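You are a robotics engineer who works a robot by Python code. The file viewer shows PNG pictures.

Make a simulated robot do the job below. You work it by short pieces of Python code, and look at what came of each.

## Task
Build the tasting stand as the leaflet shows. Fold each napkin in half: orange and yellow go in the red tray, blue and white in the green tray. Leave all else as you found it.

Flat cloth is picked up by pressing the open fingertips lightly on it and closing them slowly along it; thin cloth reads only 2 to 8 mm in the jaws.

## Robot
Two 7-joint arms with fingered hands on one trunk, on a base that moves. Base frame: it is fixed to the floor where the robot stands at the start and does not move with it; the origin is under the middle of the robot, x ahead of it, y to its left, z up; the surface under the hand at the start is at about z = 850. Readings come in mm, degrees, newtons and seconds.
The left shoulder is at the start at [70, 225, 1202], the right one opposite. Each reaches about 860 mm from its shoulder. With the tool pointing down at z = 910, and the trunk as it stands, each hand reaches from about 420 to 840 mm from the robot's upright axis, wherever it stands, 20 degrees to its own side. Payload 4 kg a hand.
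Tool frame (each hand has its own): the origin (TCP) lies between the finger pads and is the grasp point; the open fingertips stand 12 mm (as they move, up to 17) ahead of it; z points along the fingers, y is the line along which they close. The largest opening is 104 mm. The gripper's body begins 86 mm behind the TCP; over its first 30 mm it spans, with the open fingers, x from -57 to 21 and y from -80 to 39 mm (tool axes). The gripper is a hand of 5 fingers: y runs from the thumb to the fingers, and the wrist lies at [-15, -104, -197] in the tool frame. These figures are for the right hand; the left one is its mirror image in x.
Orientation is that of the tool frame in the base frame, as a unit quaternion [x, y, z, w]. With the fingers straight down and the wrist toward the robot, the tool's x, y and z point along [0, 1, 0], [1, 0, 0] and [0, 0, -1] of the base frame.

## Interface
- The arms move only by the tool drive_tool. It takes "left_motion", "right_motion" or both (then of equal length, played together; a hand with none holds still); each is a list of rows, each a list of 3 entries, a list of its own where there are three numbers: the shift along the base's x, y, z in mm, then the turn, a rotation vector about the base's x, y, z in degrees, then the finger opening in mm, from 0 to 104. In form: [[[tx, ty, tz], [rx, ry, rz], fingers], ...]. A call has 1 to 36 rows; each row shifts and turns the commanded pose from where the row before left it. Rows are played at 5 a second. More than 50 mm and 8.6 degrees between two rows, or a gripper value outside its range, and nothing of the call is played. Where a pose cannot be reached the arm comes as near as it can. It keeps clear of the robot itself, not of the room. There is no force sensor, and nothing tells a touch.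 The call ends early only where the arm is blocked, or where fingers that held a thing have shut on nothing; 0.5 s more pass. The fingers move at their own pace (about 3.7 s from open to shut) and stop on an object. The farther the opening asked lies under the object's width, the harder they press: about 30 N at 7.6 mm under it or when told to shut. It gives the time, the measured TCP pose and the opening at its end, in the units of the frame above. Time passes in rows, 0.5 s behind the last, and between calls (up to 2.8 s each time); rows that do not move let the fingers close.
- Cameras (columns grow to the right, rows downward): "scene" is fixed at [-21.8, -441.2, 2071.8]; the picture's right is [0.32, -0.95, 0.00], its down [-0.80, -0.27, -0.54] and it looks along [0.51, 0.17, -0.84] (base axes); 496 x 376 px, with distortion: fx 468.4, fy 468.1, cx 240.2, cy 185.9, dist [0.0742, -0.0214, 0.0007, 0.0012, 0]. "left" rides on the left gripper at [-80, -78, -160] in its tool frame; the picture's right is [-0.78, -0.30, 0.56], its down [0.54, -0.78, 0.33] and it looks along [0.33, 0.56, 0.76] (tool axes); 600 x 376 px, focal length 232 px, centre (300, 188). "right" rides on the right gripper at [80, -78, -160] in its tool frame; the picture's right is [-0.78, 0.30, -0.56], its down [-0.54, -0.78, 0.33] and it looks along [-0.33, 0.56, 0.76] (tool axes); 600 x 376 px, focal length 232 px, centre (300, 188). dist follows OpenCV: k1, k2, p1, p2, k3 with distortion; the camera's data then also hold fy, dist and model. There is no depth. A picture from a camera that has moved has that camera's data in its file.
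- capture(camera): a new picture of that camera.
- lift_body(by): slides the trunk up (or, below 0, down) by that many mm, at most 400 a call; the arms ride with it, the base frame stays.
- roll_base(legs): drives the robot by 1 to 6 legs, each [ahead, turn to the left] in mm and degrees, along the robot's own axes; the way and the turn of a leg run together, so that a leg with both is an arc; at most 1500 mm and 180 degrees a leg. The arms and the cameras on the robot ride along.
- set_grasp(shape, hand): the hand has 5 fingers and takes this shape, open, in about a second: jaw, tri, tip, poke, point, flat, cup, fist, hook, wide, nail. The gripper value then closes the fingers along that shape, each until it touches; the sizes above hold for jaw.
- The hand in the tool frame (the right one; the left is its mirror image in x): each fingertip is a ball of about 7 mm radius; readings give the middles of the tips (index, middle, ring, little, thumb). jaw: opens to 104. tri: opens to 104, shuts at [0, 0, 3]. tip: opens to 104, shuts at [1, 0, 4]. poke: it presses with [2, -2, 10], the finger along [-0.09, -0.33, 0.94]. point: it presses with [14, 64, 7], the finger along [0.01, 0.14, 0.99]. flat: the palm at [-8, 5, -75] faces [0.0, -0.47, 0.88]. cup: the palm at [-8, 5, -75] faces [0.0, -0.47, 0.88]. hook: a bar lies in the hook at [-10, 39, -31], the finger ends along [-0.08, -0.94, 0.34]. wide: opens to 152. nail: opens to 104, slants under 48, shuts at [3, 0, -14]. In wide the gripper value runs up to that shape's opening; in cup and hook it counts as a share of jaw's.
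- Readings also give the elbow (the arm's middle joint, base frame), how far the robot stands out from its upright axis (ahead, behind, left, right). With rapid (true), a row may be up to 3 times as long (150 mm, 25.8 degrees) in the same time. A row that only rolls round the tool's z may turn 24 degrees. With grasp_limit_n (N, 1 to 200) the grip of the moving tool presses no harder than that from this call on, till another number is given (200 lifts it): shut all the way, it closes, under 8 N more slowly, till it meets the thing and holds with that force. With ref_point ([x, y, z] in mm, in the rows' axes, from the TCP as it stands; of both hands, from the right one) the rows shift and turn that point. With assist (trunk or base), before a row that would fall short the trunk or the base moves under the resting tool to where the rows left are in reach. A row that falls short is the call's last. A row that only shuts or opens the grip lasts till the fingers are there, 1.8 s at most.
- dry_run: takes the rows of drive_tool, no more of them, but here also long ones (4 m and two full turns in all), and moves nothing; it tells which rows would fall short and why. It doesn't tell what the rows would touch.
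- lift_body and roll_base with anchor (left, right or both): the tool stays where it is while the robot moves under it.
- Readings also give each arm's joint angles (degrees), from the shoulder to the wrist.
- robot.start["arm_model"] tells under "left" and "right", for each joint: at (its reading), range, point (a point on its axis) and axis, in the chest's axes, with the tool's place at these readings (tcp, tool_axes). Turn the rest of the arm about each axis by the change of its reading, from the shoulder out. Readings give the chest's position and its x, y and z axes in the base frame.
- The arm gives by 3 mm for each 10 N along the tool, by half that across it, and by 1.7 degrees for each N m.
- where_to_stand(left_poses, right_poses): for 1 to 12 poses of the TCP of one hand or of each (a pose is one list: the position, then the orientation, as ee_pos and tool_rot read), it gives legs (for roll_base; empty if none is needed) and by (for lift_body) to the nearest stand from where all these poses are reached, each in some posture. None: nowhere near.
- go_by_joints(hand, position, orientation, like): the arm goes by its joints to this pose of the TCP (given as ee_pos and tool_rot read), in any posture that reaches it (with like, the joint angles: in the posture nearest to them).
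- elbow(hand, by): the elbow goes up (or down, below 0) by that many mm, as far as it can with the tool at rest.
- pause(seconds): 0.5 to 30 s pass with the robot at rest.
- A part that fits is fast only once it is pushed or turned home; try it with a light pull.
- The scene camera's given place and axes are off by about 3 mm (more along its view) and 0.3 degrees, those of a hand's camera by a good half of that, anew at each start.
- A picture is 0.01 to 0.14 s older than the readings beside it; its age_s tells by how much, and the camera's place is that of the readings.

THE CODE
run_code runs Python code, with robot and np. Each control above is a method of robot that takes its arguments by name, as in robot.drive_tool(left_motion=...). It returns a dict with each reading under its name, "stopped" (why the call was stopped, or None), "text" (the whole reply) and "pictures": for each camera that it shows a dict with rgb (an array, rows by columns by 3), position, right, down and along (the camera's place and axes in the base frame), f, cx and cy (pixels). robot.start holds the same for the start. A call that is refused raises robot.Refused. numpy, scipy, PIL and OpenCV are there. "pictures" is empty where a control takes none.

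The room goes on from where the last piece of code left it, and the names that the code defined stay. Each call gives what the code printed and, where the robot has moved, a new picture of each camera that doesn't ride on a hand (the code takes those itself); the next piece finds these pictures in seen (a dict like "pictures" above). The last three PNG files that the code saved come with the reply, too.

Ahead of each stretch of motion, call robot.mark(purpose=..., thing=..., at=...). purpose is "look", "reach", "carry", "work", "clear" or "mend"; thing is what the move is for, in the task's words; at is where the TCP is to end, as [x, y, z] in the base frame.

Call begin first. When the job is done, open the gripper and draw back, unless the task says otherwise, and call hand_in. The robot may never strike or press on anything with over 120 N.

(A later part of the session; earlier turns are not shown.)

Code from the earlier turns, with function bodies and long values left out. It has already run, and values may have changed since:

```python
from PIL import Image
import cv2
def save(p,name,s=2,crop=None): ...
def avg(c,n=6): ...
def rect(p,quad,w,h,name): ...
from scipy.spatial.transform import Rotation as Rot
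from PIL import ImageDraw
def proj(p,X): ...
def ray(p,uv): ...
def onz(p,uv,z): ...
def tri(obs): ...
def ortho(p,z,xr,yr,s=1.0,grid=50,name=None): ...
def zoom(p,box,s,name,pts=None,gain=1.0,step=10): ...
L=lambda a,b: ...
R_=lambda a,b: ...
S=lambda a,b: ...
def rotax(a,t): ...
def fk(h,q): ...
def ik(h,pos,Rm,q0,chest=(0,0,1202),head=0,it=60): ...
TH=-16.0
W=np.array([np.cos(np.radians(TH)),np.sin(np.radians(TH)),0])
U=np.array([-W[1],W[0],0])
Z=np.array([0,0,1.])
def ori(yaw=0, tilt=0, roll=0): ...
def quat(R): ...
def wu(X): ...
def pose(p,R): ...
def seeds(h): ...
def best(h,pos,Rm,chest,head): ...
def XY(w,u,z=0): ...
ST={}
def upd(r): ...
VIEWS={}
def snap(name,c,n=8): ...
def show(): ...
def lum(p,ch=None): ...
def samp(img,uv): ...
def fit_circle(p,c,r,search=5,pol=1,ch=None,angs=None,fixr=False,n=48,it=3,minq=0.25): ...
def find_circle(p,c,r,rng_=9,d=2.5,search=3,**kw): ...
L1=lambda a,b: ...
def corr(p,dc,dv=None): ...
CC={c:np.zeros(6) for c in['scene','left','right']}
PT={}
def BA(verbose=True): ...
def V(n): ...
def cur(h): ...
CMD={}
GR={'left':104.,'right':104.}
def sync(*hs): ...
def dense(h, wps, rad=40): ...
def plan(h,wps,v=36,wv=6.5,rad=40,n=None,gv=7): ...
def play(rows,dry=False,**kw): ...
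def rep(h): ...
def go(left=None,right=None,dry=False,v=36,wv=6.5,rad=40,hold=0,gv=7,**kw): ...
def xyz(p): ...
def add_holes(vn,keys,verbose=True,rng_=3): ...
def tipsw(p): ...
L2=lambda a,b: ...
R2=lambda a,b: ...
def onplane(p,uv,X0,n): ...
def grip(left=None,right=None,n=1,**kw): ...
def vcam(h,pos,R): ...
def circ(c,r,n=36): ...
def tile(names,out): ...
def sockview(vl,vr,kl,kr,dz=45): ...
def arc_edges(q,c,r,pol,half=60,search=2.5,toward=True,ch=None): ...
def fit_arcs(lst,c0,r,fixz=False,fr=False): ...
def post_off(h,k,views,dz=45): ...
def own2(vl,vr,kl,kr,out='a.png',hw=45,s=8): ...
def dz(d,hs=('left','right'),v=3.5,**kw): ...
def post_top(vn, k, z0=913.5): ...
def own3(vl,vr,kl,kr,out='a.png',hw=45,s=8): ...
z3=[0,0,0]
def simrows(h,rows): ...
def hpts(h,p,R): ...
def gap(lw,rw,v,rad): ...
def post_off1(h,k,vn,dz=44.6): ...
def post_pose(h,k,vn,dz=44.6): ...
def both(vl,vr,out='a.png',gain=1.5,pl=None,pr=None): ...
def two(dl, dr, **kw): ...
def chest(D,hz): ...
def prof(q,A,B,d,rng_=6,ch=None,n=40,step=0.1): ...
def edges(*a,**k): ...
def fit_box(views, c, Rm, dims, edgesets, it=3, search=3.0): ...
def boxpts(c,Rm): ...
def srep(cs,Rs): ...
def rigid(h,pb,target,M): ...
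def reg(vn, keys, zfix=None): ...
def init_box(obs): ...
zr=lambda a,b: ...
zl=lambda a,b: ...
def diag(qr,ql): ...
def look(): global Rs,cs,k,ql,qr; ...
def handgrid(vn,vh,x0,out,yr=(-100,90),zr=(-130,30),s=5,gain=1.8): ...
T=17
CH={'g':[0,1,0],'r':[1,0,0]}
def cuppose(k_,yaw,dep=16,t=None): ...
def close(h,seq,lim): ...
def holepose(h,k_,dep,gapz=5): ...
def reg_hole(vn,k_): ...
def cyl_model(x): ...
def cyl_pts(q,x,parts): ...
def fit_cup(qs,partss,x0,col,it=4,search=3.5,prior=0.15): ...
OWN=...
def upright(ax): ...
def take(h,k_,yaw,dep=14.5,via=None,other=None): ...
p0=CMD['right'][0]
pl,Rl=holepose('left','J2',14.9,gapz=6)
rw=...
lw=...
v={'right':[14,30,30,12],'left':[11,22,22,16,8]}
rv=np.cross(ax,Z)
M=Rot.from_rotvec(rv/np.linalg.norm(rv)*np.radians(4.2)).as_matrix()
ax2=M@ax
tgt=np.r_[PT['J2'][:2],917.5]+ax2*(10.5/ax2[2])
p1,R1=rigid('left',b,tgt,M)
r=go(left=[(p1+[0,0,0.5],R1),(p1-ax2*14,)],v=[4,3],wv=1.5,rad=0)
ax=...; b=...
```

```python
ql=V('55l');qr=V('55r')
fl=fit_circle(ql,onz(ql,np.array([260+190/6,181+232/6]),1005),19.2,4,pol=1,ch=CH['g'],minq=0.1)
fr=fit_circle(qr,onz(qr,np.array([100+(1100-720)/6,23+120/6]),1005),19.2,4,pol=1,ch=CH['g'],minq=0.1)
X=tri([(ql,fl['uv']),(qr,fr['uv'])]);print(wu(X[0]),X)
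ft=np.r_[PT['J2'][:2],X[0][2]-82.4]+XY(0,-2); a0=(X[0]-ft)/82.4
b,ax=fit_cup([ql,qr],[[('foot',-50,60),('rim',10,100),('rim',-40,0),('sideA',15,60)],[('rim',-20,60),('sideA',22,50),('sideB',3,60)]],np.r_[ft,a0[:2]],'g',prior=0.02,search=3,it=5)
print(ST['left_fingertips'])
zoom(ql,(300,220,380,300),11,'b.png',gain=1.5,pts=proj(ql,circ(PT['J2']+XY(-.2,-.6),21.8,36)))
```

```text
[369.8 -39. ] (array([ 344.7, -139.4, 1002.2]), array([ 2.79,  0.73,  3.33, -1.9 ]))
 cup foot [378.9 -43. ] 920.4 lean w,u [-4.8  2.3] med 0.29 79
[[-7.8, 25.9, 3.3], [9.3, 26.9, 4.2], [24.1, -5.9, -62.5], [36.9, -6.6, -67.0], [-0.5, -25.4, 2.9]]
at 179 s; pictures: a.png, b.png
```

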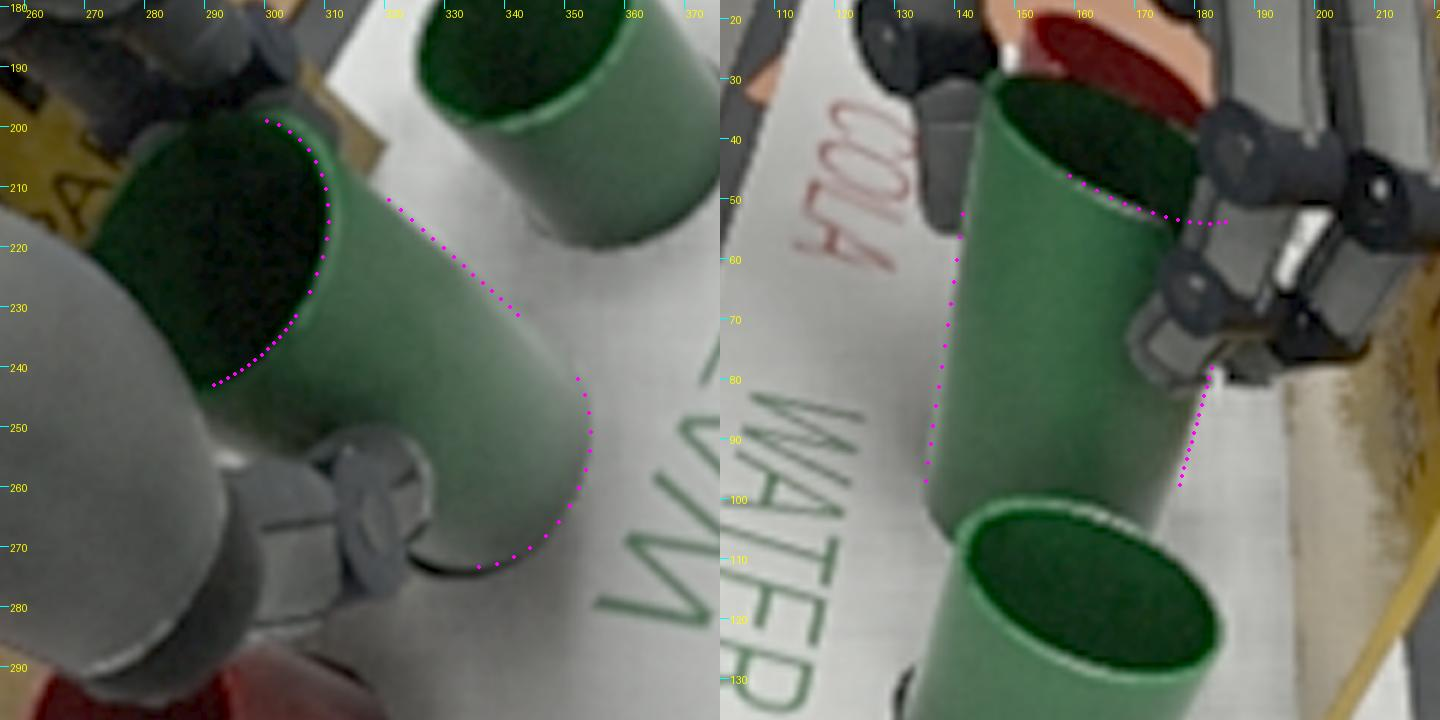

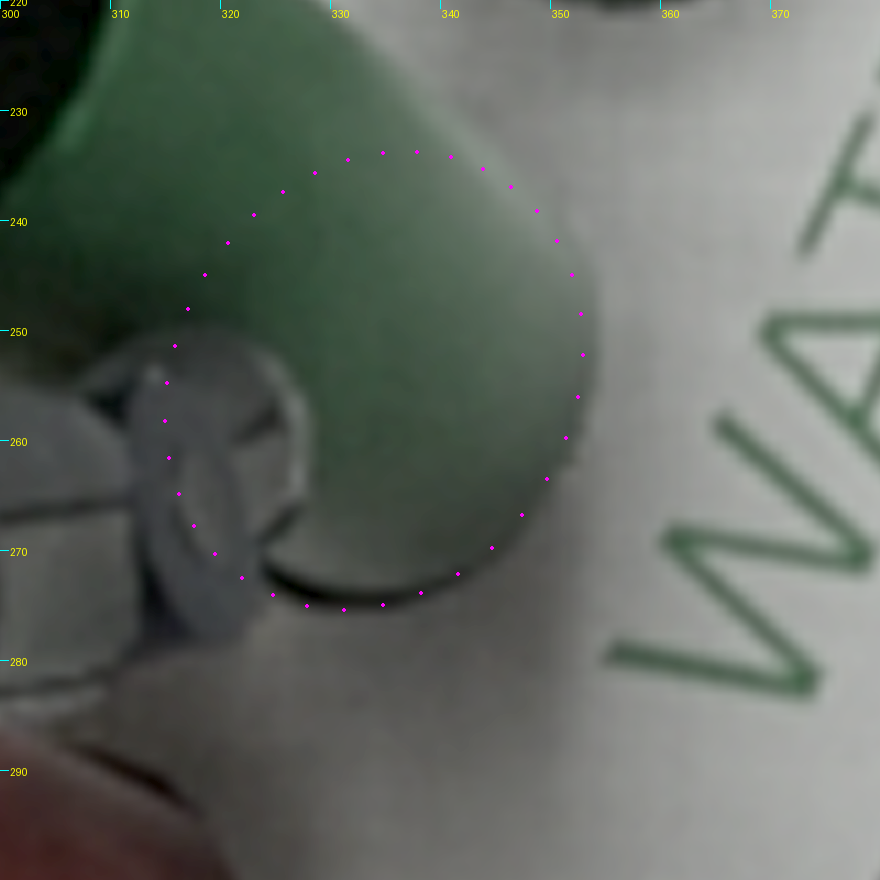

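```python
M=rotax(W,np.radians(1.8)); ax2=M@ax; print(np.degrees([ax2@W,ax2@U]))
tgt=np.r_[PT['J2'][:2],917.5]+ax2*(7.5/ax2[2])
p1,R1=rigid('left',b,tgt,M); p0=CMD['left'][0]
robot.mark(purpose='mend',thing='cup',at=xyz(PT['J2']+[0,0,20]))
r=go(left=[(p0+[0,0,4.5],),(p1+[0,0,1.2],R1)],v=[2.3,1.5],wv=1,rad=0)
snap('56l','left');snap('56r','right');ql=reg_hole('56l','J2');qr=V('56r')
b,ax=fit_cup([ql,qr],[OWN['left'],[('rim',-20,60),('sideA',22,50),('sideB',3,60)]],np.r_[tgt,ax2[:2]],'g',prior=0.05,search=3,it=5)
```

```text
[-4.82144605  0.55048055]
left wuz [371.1 -39.5] 987.3 err [ 1.9 -1.  -0.9] [-0.01 -0.17 -0.04] grip 38.6 q [47.0, 32.0, -83.0, 130.0, 12.0, -68.0, 56.0]
 hole 56l [-0.7 -0.5] 0.18
 cup foot [379.7 -40.2] 925.1 lean w,u [-5.9  0.7] med 0.25 90
at 181 s; pictures: scene, a.png
```

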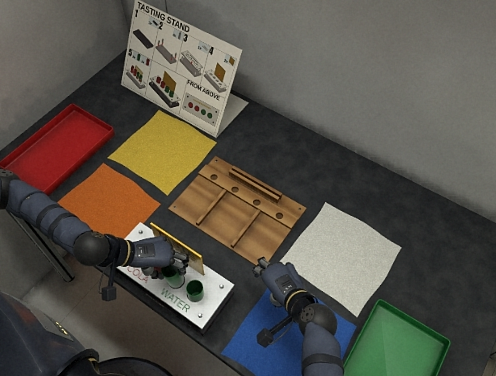

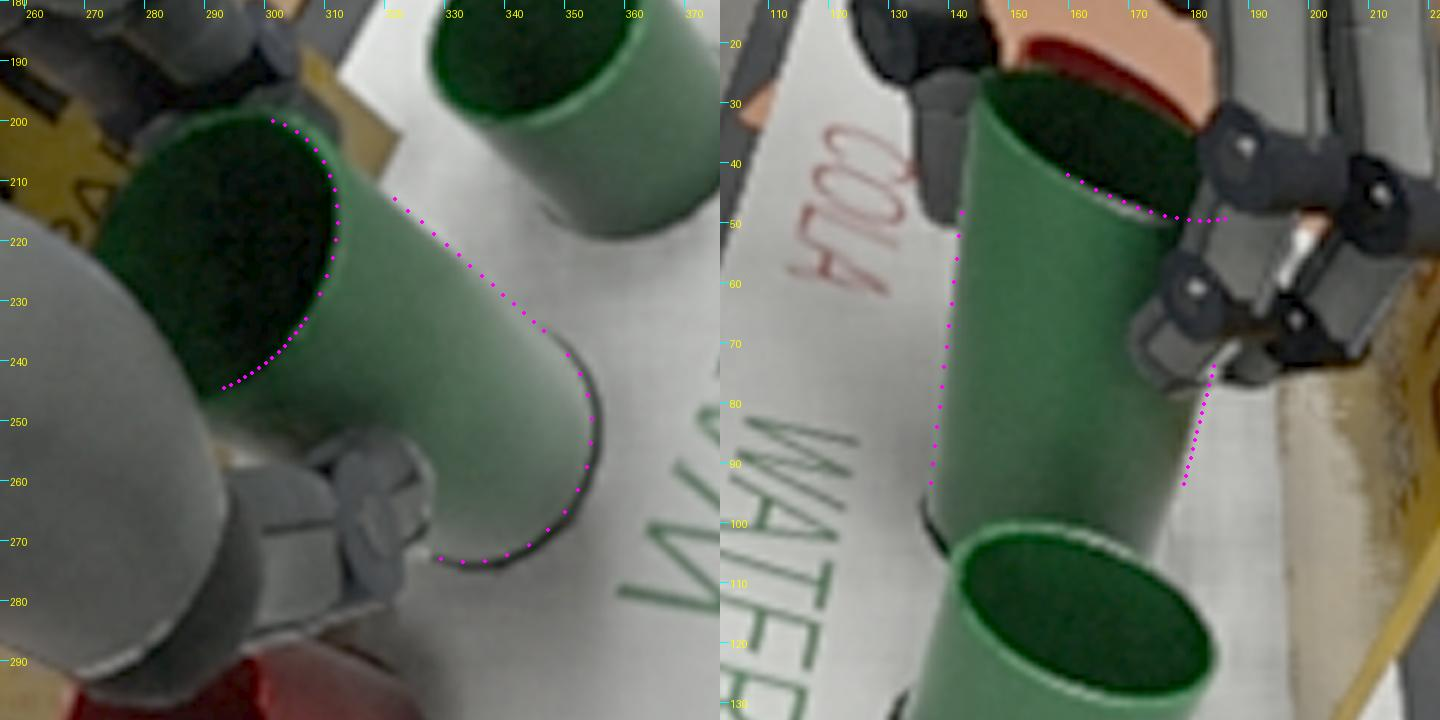

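```python
robot.mark(purpose='work',thing='cup',at=xyz(PT['J2']+[0,0,20]))
p0=CMD['left'][0]
r=go(left=[(p0+XY(0,-0.1,-4),),(p0+XY(1.2,-0.2,-14),)],v=[2,3],rad=0)
snap('57l','left');snap('57r','right');ql=V('57l');qr=V('57r')
b,ax=fit_cup([ql,qr],[OWN['left'][1:3]+[('sideA',20,60)],[('rim',-20,60),('sideA',34,55),('sideB',16,60)]],np.r_[b+XY(1.2,-0.2,-14),ax[:2]],'g',prior=0.02,search=3.5,it=5)
```

```text
left wuz [372.  -39.7] 973.0 err [ 1.6 -0.9 -1.2] [ 0.08 -0.03 -0.08] grip 38.6 q [45.0, 32.0, -84.0, 129.0, 10.0, -66.0, 56.0]
 cup foot [380.4 -40.4] 910.9 lean w,u [-6.   0.4] med 0.2 70
at 182 s; pictures: scene, a.png
```

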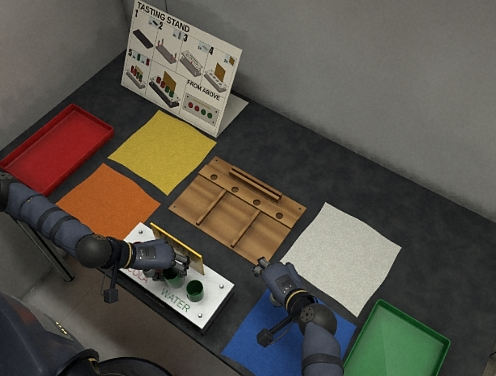

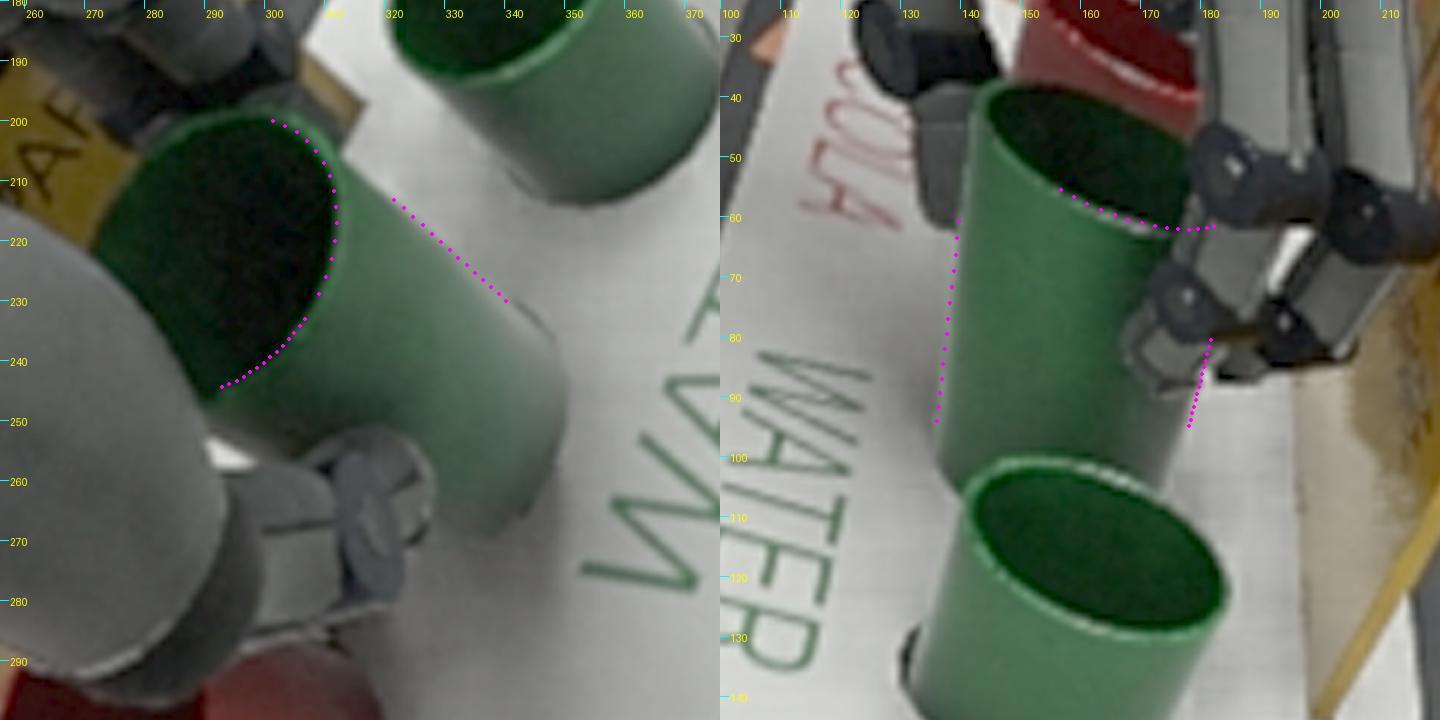

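```python
p0=CMD['left'][0]
r=go(left=[(p0+XY(6.6,-0.3,-20),),(p0+XY(6.6,-0.3,-34),)],v=[5,4],rad=0)
snap('58l','left');snap('58r','right');ql=V('58l');qr=V('58r')
b,ax=fit_cup([ql,qr],[OWN['left'][1:3]+[('sideA',50,65)],[('rim',-20,60),('sideB',60,75)]],np.r_[PT['J2'][:2],877,0,0],'g',prior=0.02,search=3.5,it=5)
save(VIEWS['58r'],'r.png',2)
```

```text
left wuz [378.7 -40.5] 940.0 err [ 1.6 -1.4 -0.2] [-0.05 -0.06 -0.05] grip 38.9 q [42.0, 32.0, -85.0, 124.0, 7.0, -60.0, 56.0]
 cup foot [382.2 -45.5] 878.0 lean w,u [-1.7  4.3] med 0.2 69
at 185 s; pictures: scene, a.png, r.png
```

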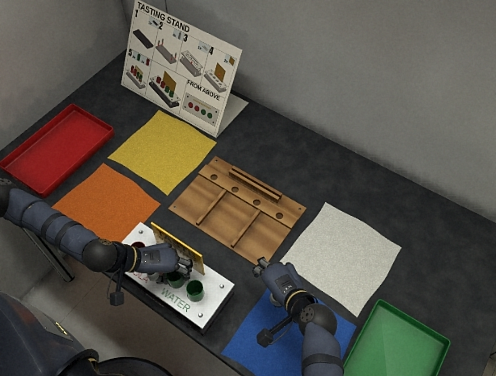

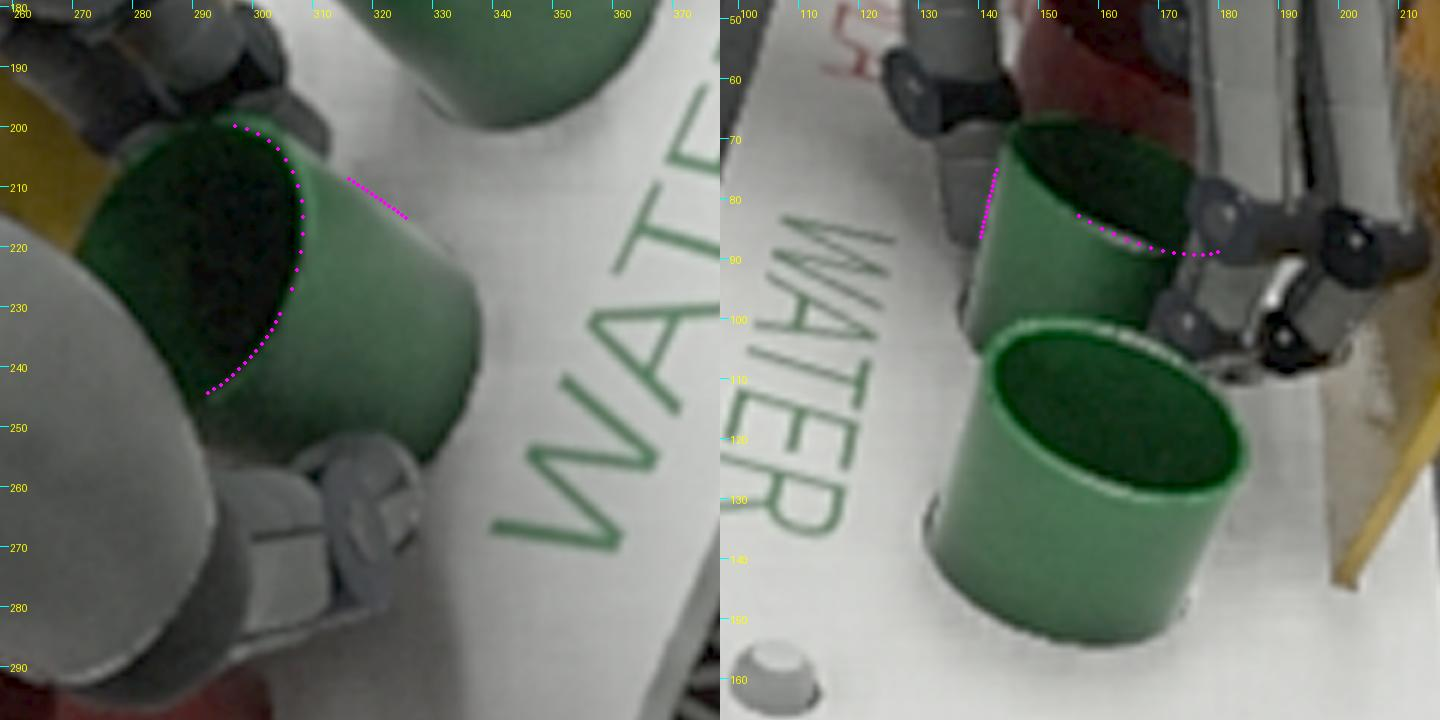

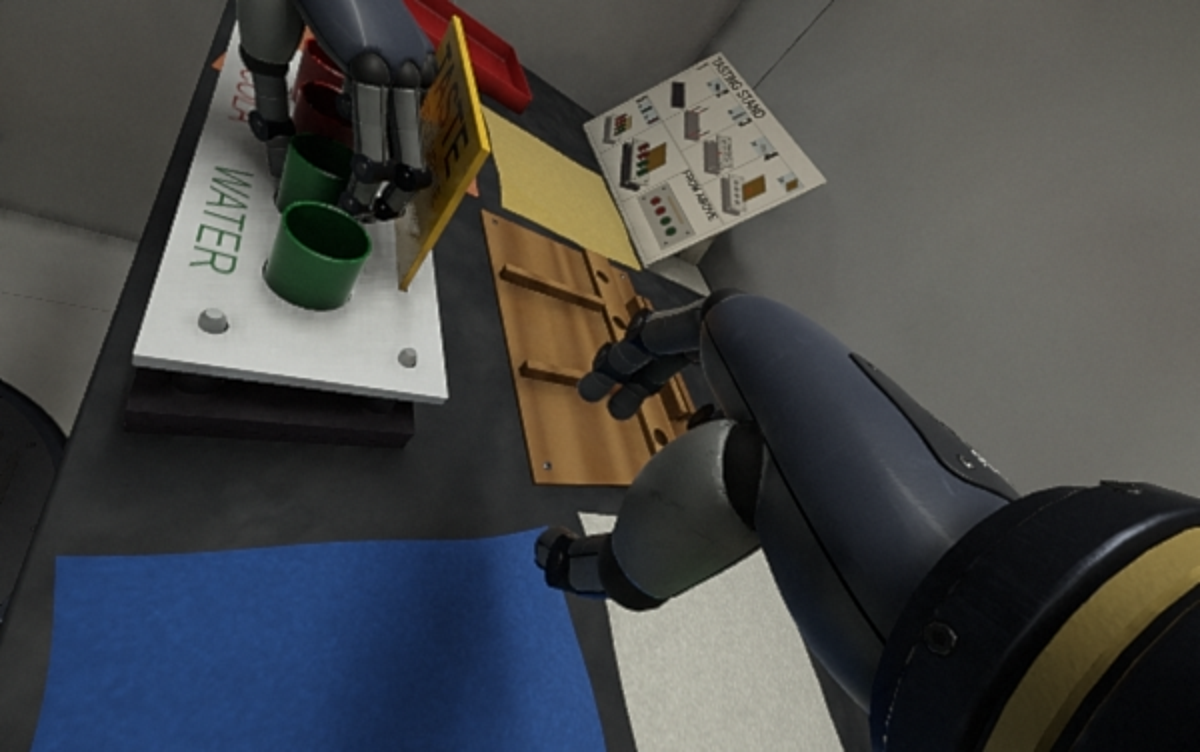

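```python
def ortho2(q,z,wr,ur,s=1.0,grid=50,name='a.png',gain=1.5,pts=None):
    ws=np.arange(wr[1],wr[0],-1/s); us=np.arange(ur[1],ur[0],-1/s)
    Wg,Ug=np.meshgrid(ws,us,indexing='ij'); X=Wg[...,None]*W+Ug[...,None]*U+z*Z
    uv=proj(q,X).astype(np.float32); im=cv2.remap(q['rgb'],uv[...,0],uv[...,1],cv2.INTER_CUBIC)
    if name is None: return im
    I=Image.fromarray((255*(im/255.)**(1/gain)).astype(np.uint8)); D=ImageDraw.Draw(I,'RGBA')
    for x in np.arange(np.ceil(wr[0]/grid)*grid,wr[1],grid):
        r_=(wr[1]-x)*s; D.line([(0,r_),(I.width,r_)],fill=(0,255,255,60)); D.text((2,r_),str(int(x)),fill=(255,255,0,255))
    for y in np.arange(np.ceil(ur[0]/grid)*grid,ur[1],grid):
        c=(ur[1]-y)*s; D.line([(c,0),(c,I.height)],fill=(0,255,255,60)); D.text((c+2,2),str(int(y)),fill=(255,255,0,255))
    if pts is not None:
        for w_,u_ in pts: a,b_=(ur[1]-u_)*s,(wr[1]-w_)*s; D.ellipse([a-2,b_-2,a+2,b_+2],fill=(255,0,255,255))
    I.save(name)
def VS(n): return corr(VIEWS[n],CC['scene'])
snap('58s','scene')
im=np.median([VIEWS[n]['rgb'] for n in('0s','1s','2s','12s','25s','19s','40s','58s')],axis=0).astype(np.uint8)
qs=dict(VS('0s'),rgb=im)
ortho2(qs,852,(150,1150),(-850,850),0.9,name='a.png')
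ortho2(V('1r'),852,(150,1100),(-950,-100),1,name='b.png')
ortho2(V('22r'),0,(-900,900),(-200,1600),0.5,grid=100,name='c.png')
```

```text
at 185 s; pictures: a.png, b.png, c.png
```

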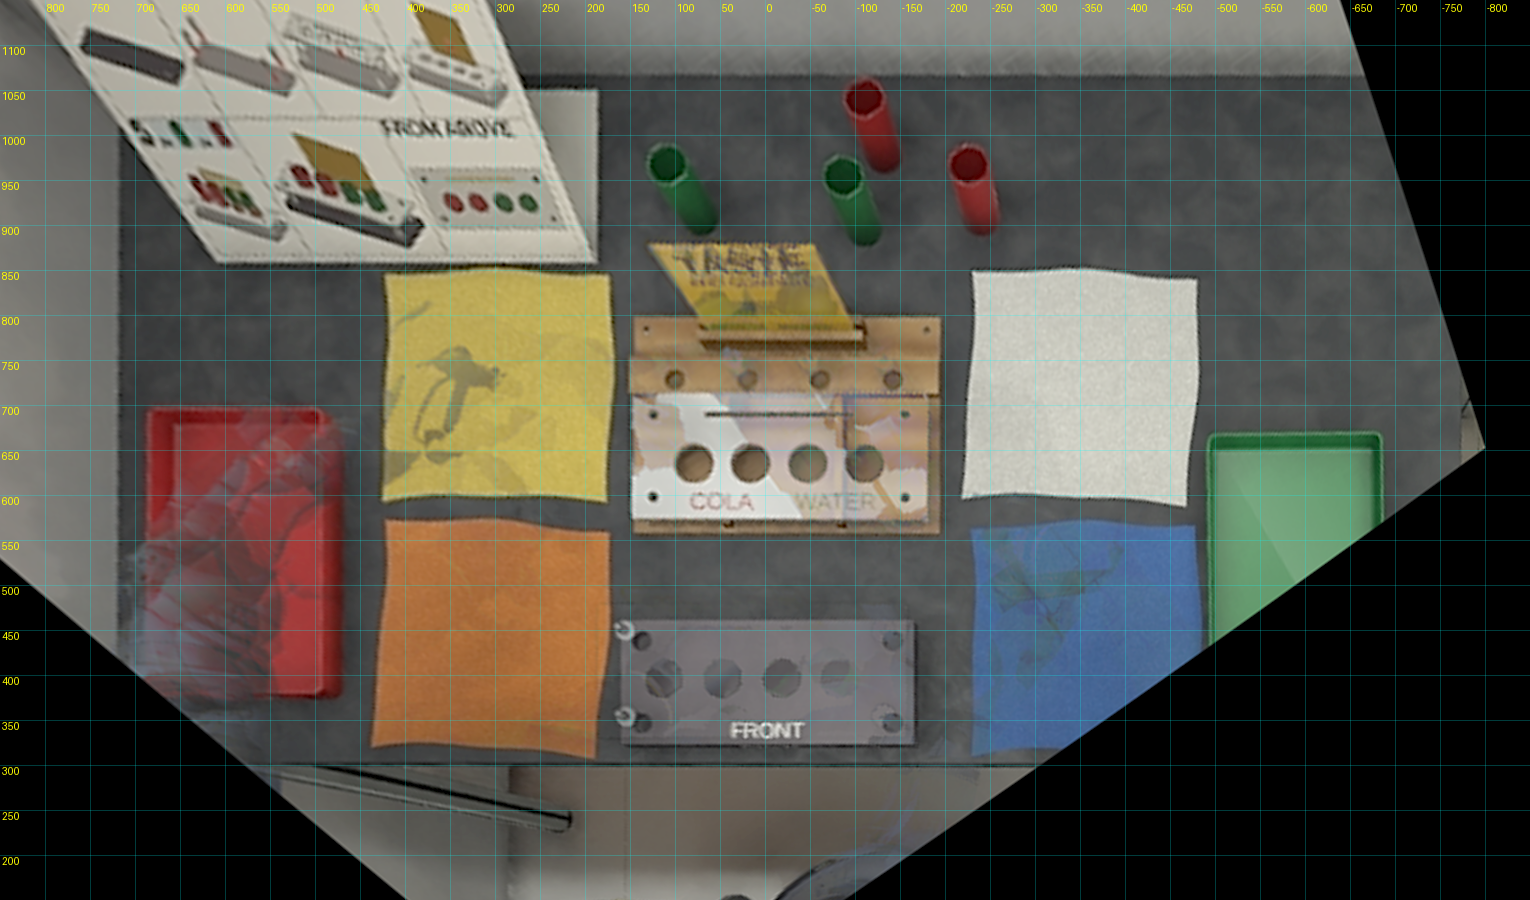

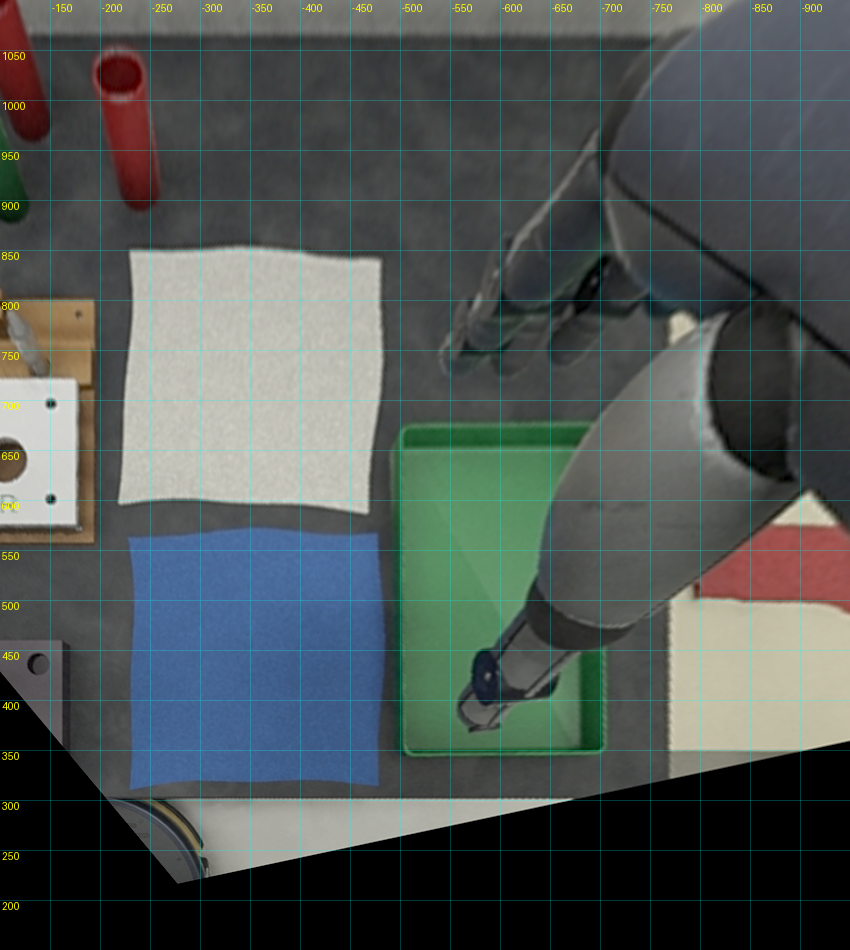

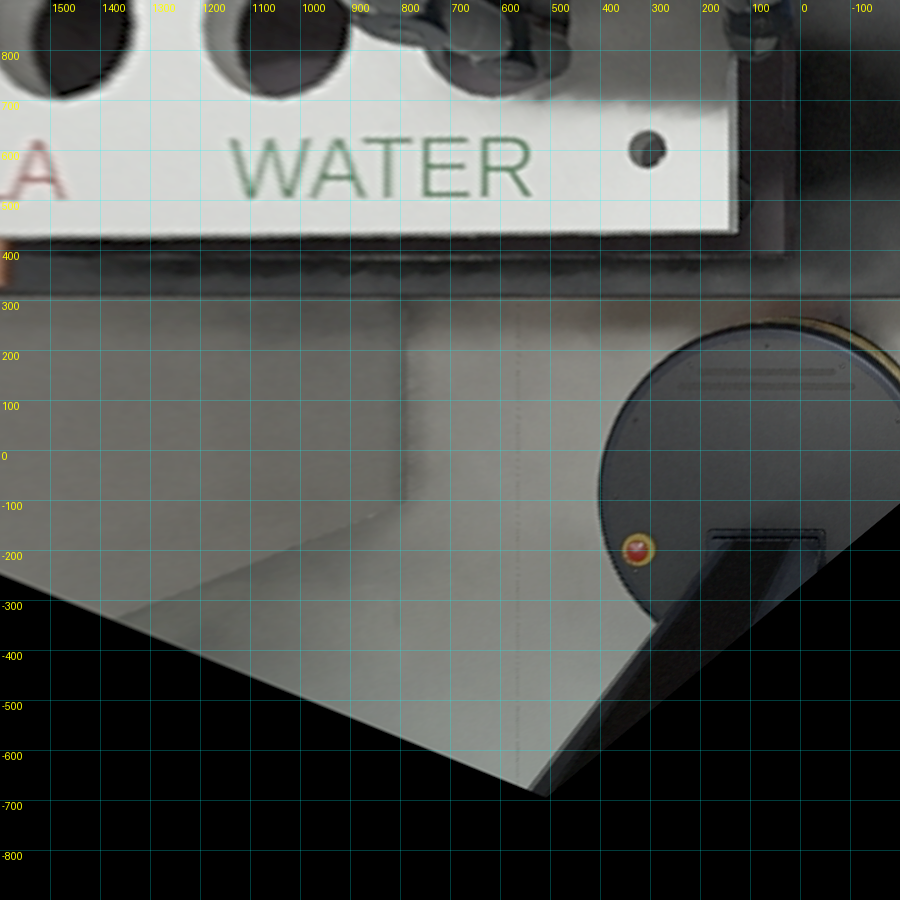

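```python
import inspect
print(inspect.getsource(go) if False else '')
p,R=cur('left')[:2]
print(np.round(wu(p),1),p[2],GR)
robot.mark(purpose='clear',thing='green cup',at=[float(x) for x in (CMD['left'][0]+XY(-1.6,0.8,75))])
rows=[[list(XY(-0.8,0.4,0)),z3,46],[list(XY(-0.8,0.4,1)),z3,50],[z3,z3,50],[[0,0,12],z3,50],[[0,0,25],z3,50],[[0,0,37],z3,50]]
r=play({'left':rows})
print(r['stopped'] if isinstance(r,dict) else r)
p,R=cur('left')[:2]
print(np.round(wu(p),1),p[2],GR)
snap('70l','left');snap('70r','right');snap('70s','scene')
```

```text
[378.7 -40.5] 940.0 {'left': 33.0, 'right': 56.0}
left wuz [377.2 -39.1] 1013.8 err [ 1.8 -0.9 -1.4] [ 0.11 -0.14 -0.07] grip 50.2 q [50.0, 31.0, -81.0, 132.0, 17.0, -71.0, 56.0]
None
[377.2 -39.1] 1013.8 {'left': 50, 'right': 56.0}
at 187 s; pictures: scene
```

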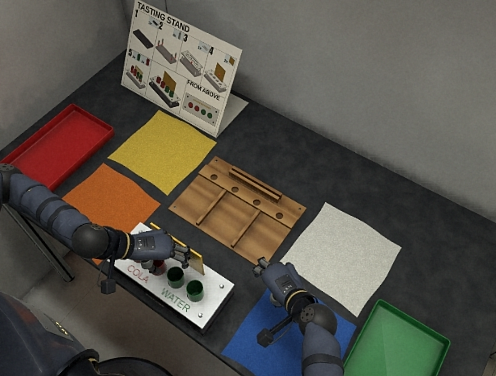

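```python
from PIL import Image
for n in ['70l','70r']:
    q=V(n)
    print(type(q), q.keys() if isinstance(q,dict) else '')
    Image.fromarray(q['rgb']).resize((1200,752),Image.LANCZOS).save(f'/tmp/{n}.png')
q=VS('70s'); Image.fromarray(q['rgb'][200:350,90:260]).resize((1020,900),Image.LANCZOS).save('/tmp/70s.png')
```

```text
<class 'dict'> dict_keys(['position', 'right', 'down', 'along', 'f', 'cx', 'cy', 'age_s', 'rgb', 'cam', 'tcp', 'q', 'tips'])
<class 'dict'> dict_keys(['position', 'right', 'down', 'along', 'f', 'cx', 'cy', 'age_s', 'rgb', 'cam', 'tcp', 'q', 'tips'])
at 187 s; pictures: 70l.png, 70r.png, 70s.png
```

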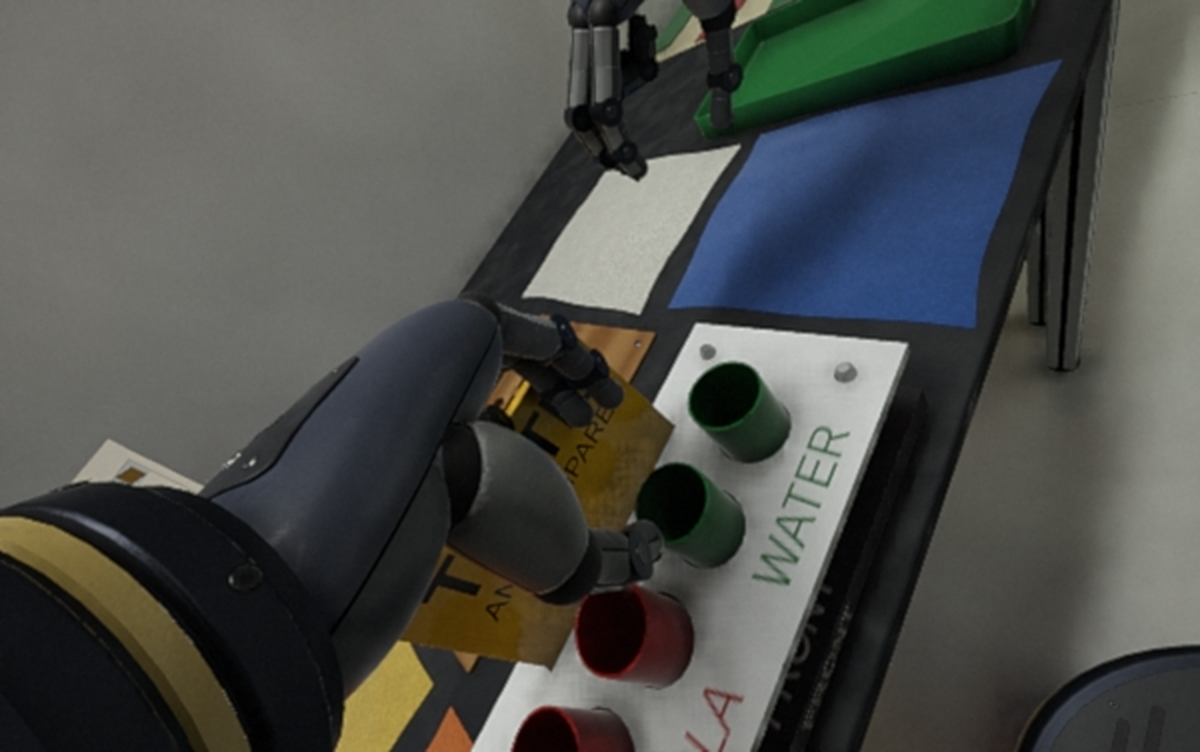

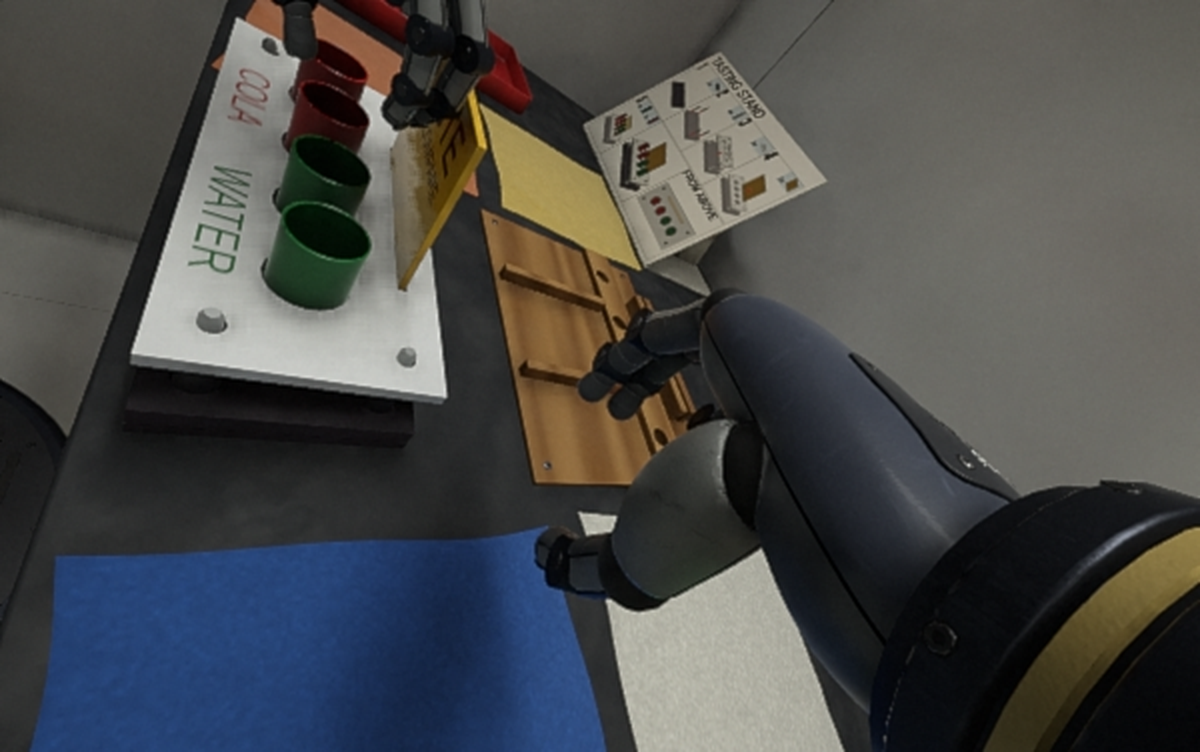

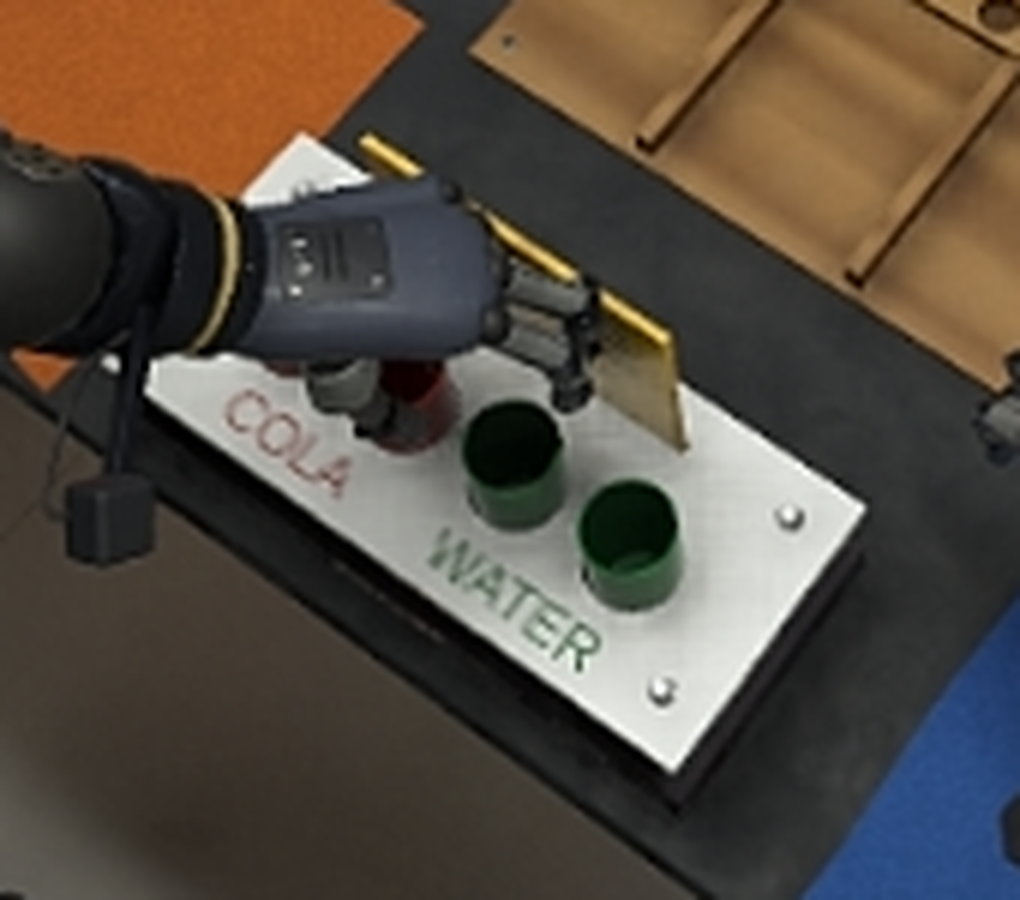

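```python
from PIL import ImageDraw
def overlay(q,curves,name,s=2,crop=None,gain=1.3):
    im=Image.fromarray(np.clip(q['rgb']*gain,0,255).astype(np.uint8))
    x0,y0,x1,y1=crop or (0,0,im.width,im.height)
    im=im.crop((x0,y0,x1,y1)).resize((int((x1-x0)*s),int((y1-y0)*s)),Image.LANCZOS)
    d=ImageDraw.Draw(im)
    for c in curves:
        for X in c:
            uv=np.array(proj(q,np.array(X,float))).ravel()[:2]
            x,y=(uv[0]-x0+0.5)*s,(uv[1]-y0+0.5)*s
            d.ellipse([x-1,y-1,x+1,y+1],fill=(0,255,255))
    im.save(name)
cs=[]
for k in ['J0','J1','J2','J3']:
    c=np.array(PT[k],float).copy(); c[2]=959.7
    cs.append(circ(c,21.5,24))
overlay(V('70r'),cs,'/tmp/a.png',s=6,crop=(110,0,230,170))
overlay(V('70l'),cs,'/tmp/b.png',s=5,crop=(240,170,420,376))
ortho2(VS('70s'),852,(250,1000),(-800,800),s=0.8,grid=100,name='/tmp/c.png',gain=1.3)
```

```text
at 187 s; pictures: a.png, b.png, c.png
```

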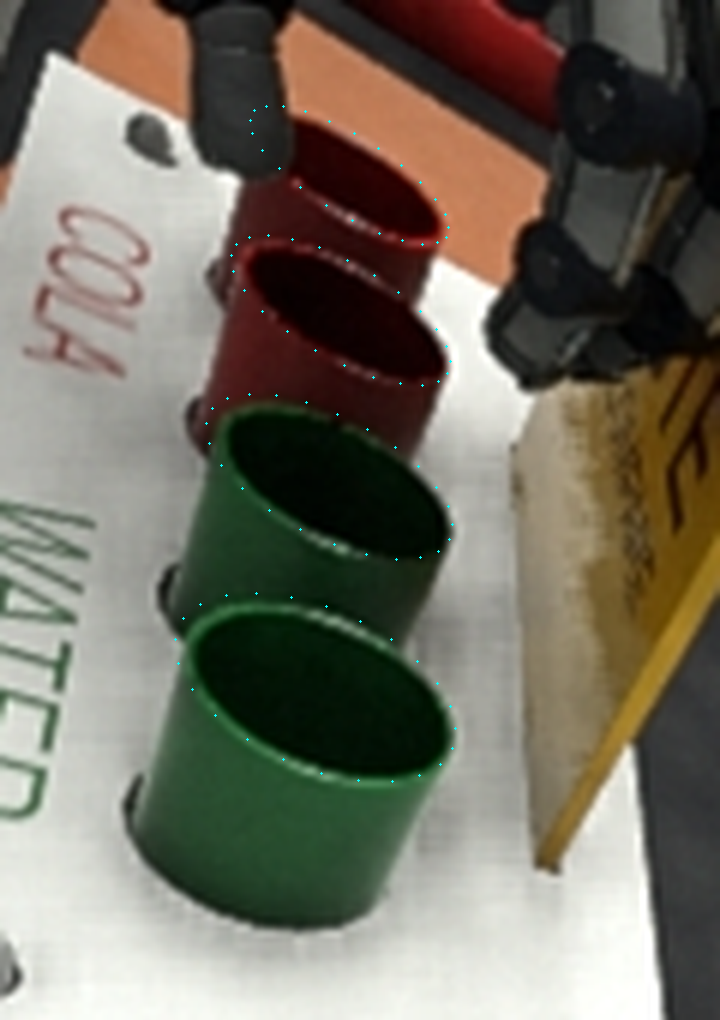

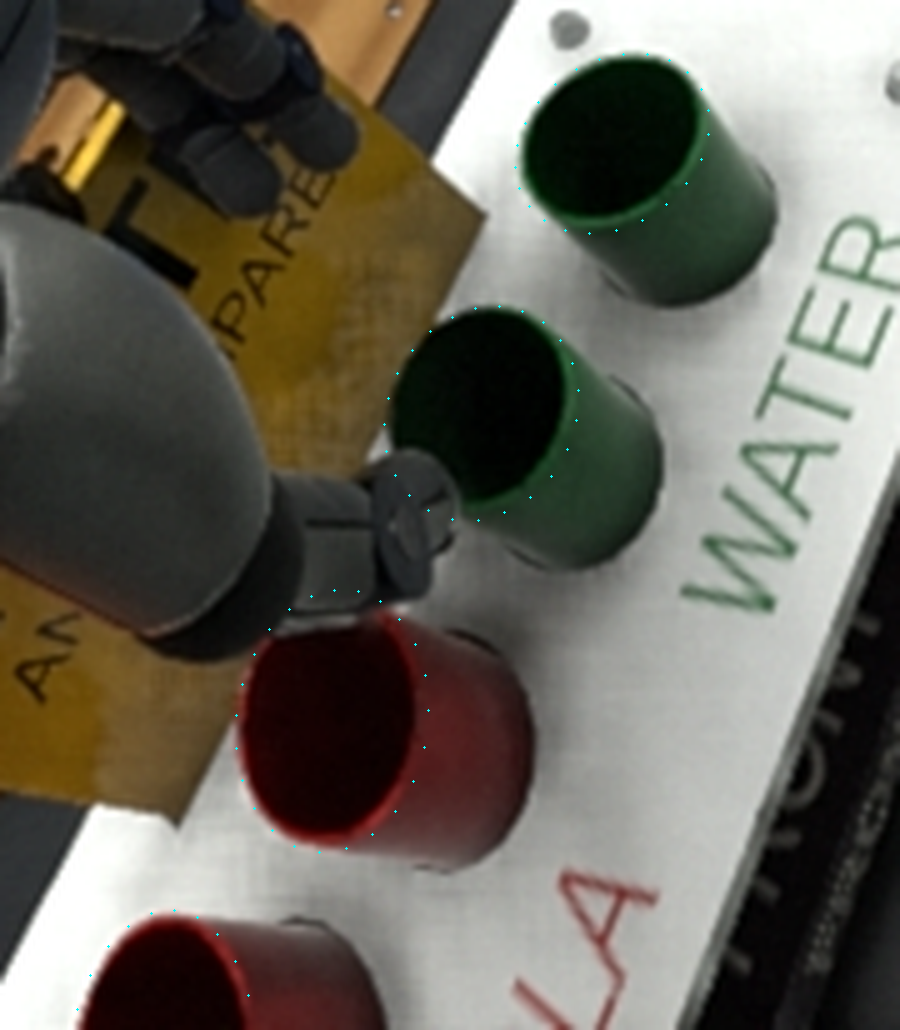

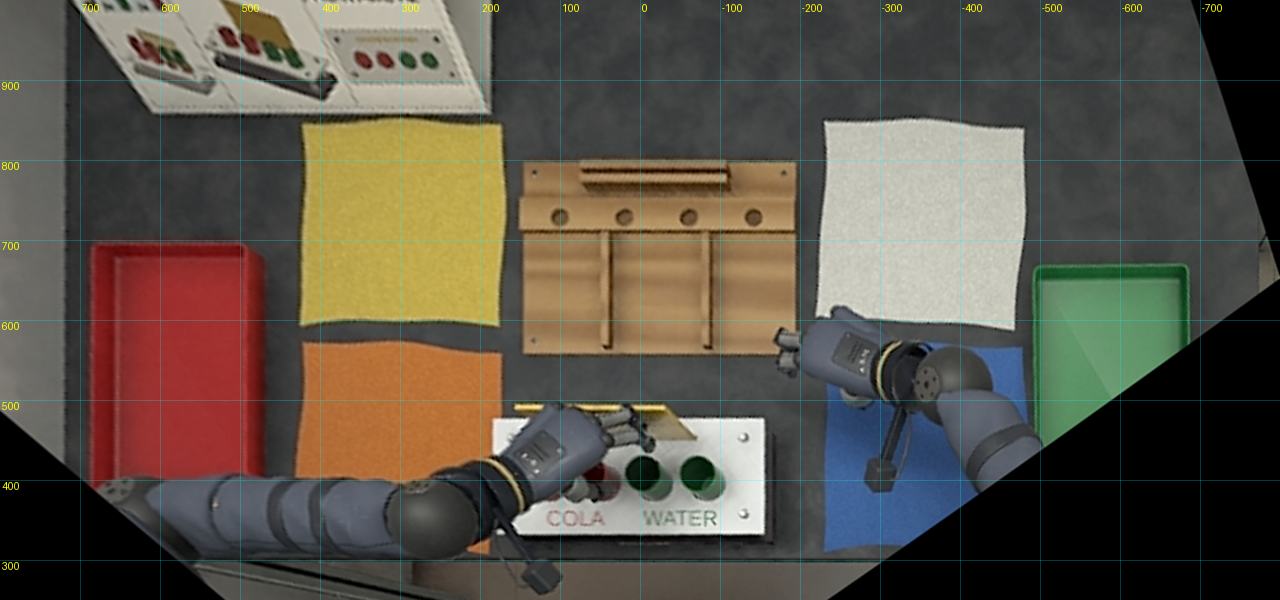

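```python
import time,dis
t=time.time()
p,R=cur('left')[:2]
b=best('left',p,R,np.array(ST['chest position']),-16)
print(b,time.time()-t)
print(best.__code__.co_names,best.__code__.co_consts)
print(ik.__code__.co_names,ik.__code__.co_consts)
print(fk('left',ST['left_joint angles']))
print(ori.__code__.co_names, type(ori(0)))
for a in [(0,0,10),(0,10,0),(-90,0,10)]:
    M=ori(*a); M=M.as_matrix() if hasattr(M,'as_matrix') else M
    print(a,np.round(M,2).T.tolist())
print(robot.where_to_stand.__doc__)
```

```text
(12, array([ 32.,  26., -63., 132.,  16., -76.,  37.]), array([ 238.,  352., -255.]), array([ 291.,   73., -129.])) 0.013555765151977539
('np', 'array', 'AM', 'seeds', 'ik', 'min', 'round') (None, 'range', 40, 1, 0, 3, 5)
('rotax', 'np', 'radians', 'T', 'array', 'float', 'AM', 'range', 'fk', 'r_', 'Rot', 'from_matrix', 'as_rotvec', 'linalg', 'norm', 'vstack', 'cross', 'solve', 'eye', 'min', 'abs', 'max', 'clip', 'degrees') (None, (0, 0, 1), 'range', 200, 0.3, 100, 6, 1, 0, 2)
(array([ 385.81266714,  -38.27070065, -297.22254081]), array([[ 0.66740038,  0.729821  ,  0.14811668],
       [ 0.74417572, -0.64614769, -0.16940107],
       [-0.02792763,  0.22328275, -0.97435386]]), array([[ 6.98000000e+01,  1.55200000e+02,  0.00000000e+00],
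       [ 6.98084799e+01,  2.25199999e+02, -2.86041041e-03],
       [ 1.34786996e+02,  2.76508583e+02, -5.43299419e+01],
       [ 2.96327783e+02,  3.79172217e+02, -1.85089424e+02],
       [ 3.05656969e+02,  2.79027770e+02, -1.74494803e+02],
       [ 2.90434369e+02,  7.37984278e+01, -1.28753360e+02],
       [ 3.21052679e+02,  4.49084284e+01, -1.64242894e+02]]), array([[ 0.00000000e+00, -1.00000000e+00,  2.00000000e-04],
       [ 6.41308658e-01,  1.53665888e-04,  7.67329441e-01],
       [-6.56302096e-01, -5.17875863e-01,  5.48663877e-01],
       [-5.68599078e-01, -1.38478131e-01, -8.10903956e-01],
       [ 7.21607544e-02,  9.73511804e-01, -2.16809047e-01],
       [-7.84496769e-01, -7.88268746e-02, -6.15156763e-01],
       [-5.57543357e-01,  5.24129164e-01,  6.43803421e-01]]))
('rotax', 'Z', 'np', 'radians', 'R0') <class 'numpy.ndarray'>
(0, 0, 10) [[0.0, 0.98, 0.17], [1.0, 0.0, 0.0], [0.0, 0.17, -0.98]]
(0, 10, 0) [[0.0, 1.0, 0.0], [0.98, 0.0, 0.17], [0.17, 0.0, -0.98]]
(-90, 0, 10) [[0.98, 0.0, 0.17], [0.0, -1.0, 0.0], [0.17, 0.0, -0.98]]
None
at 187 s; pictures: none, as the robot has not moved
```

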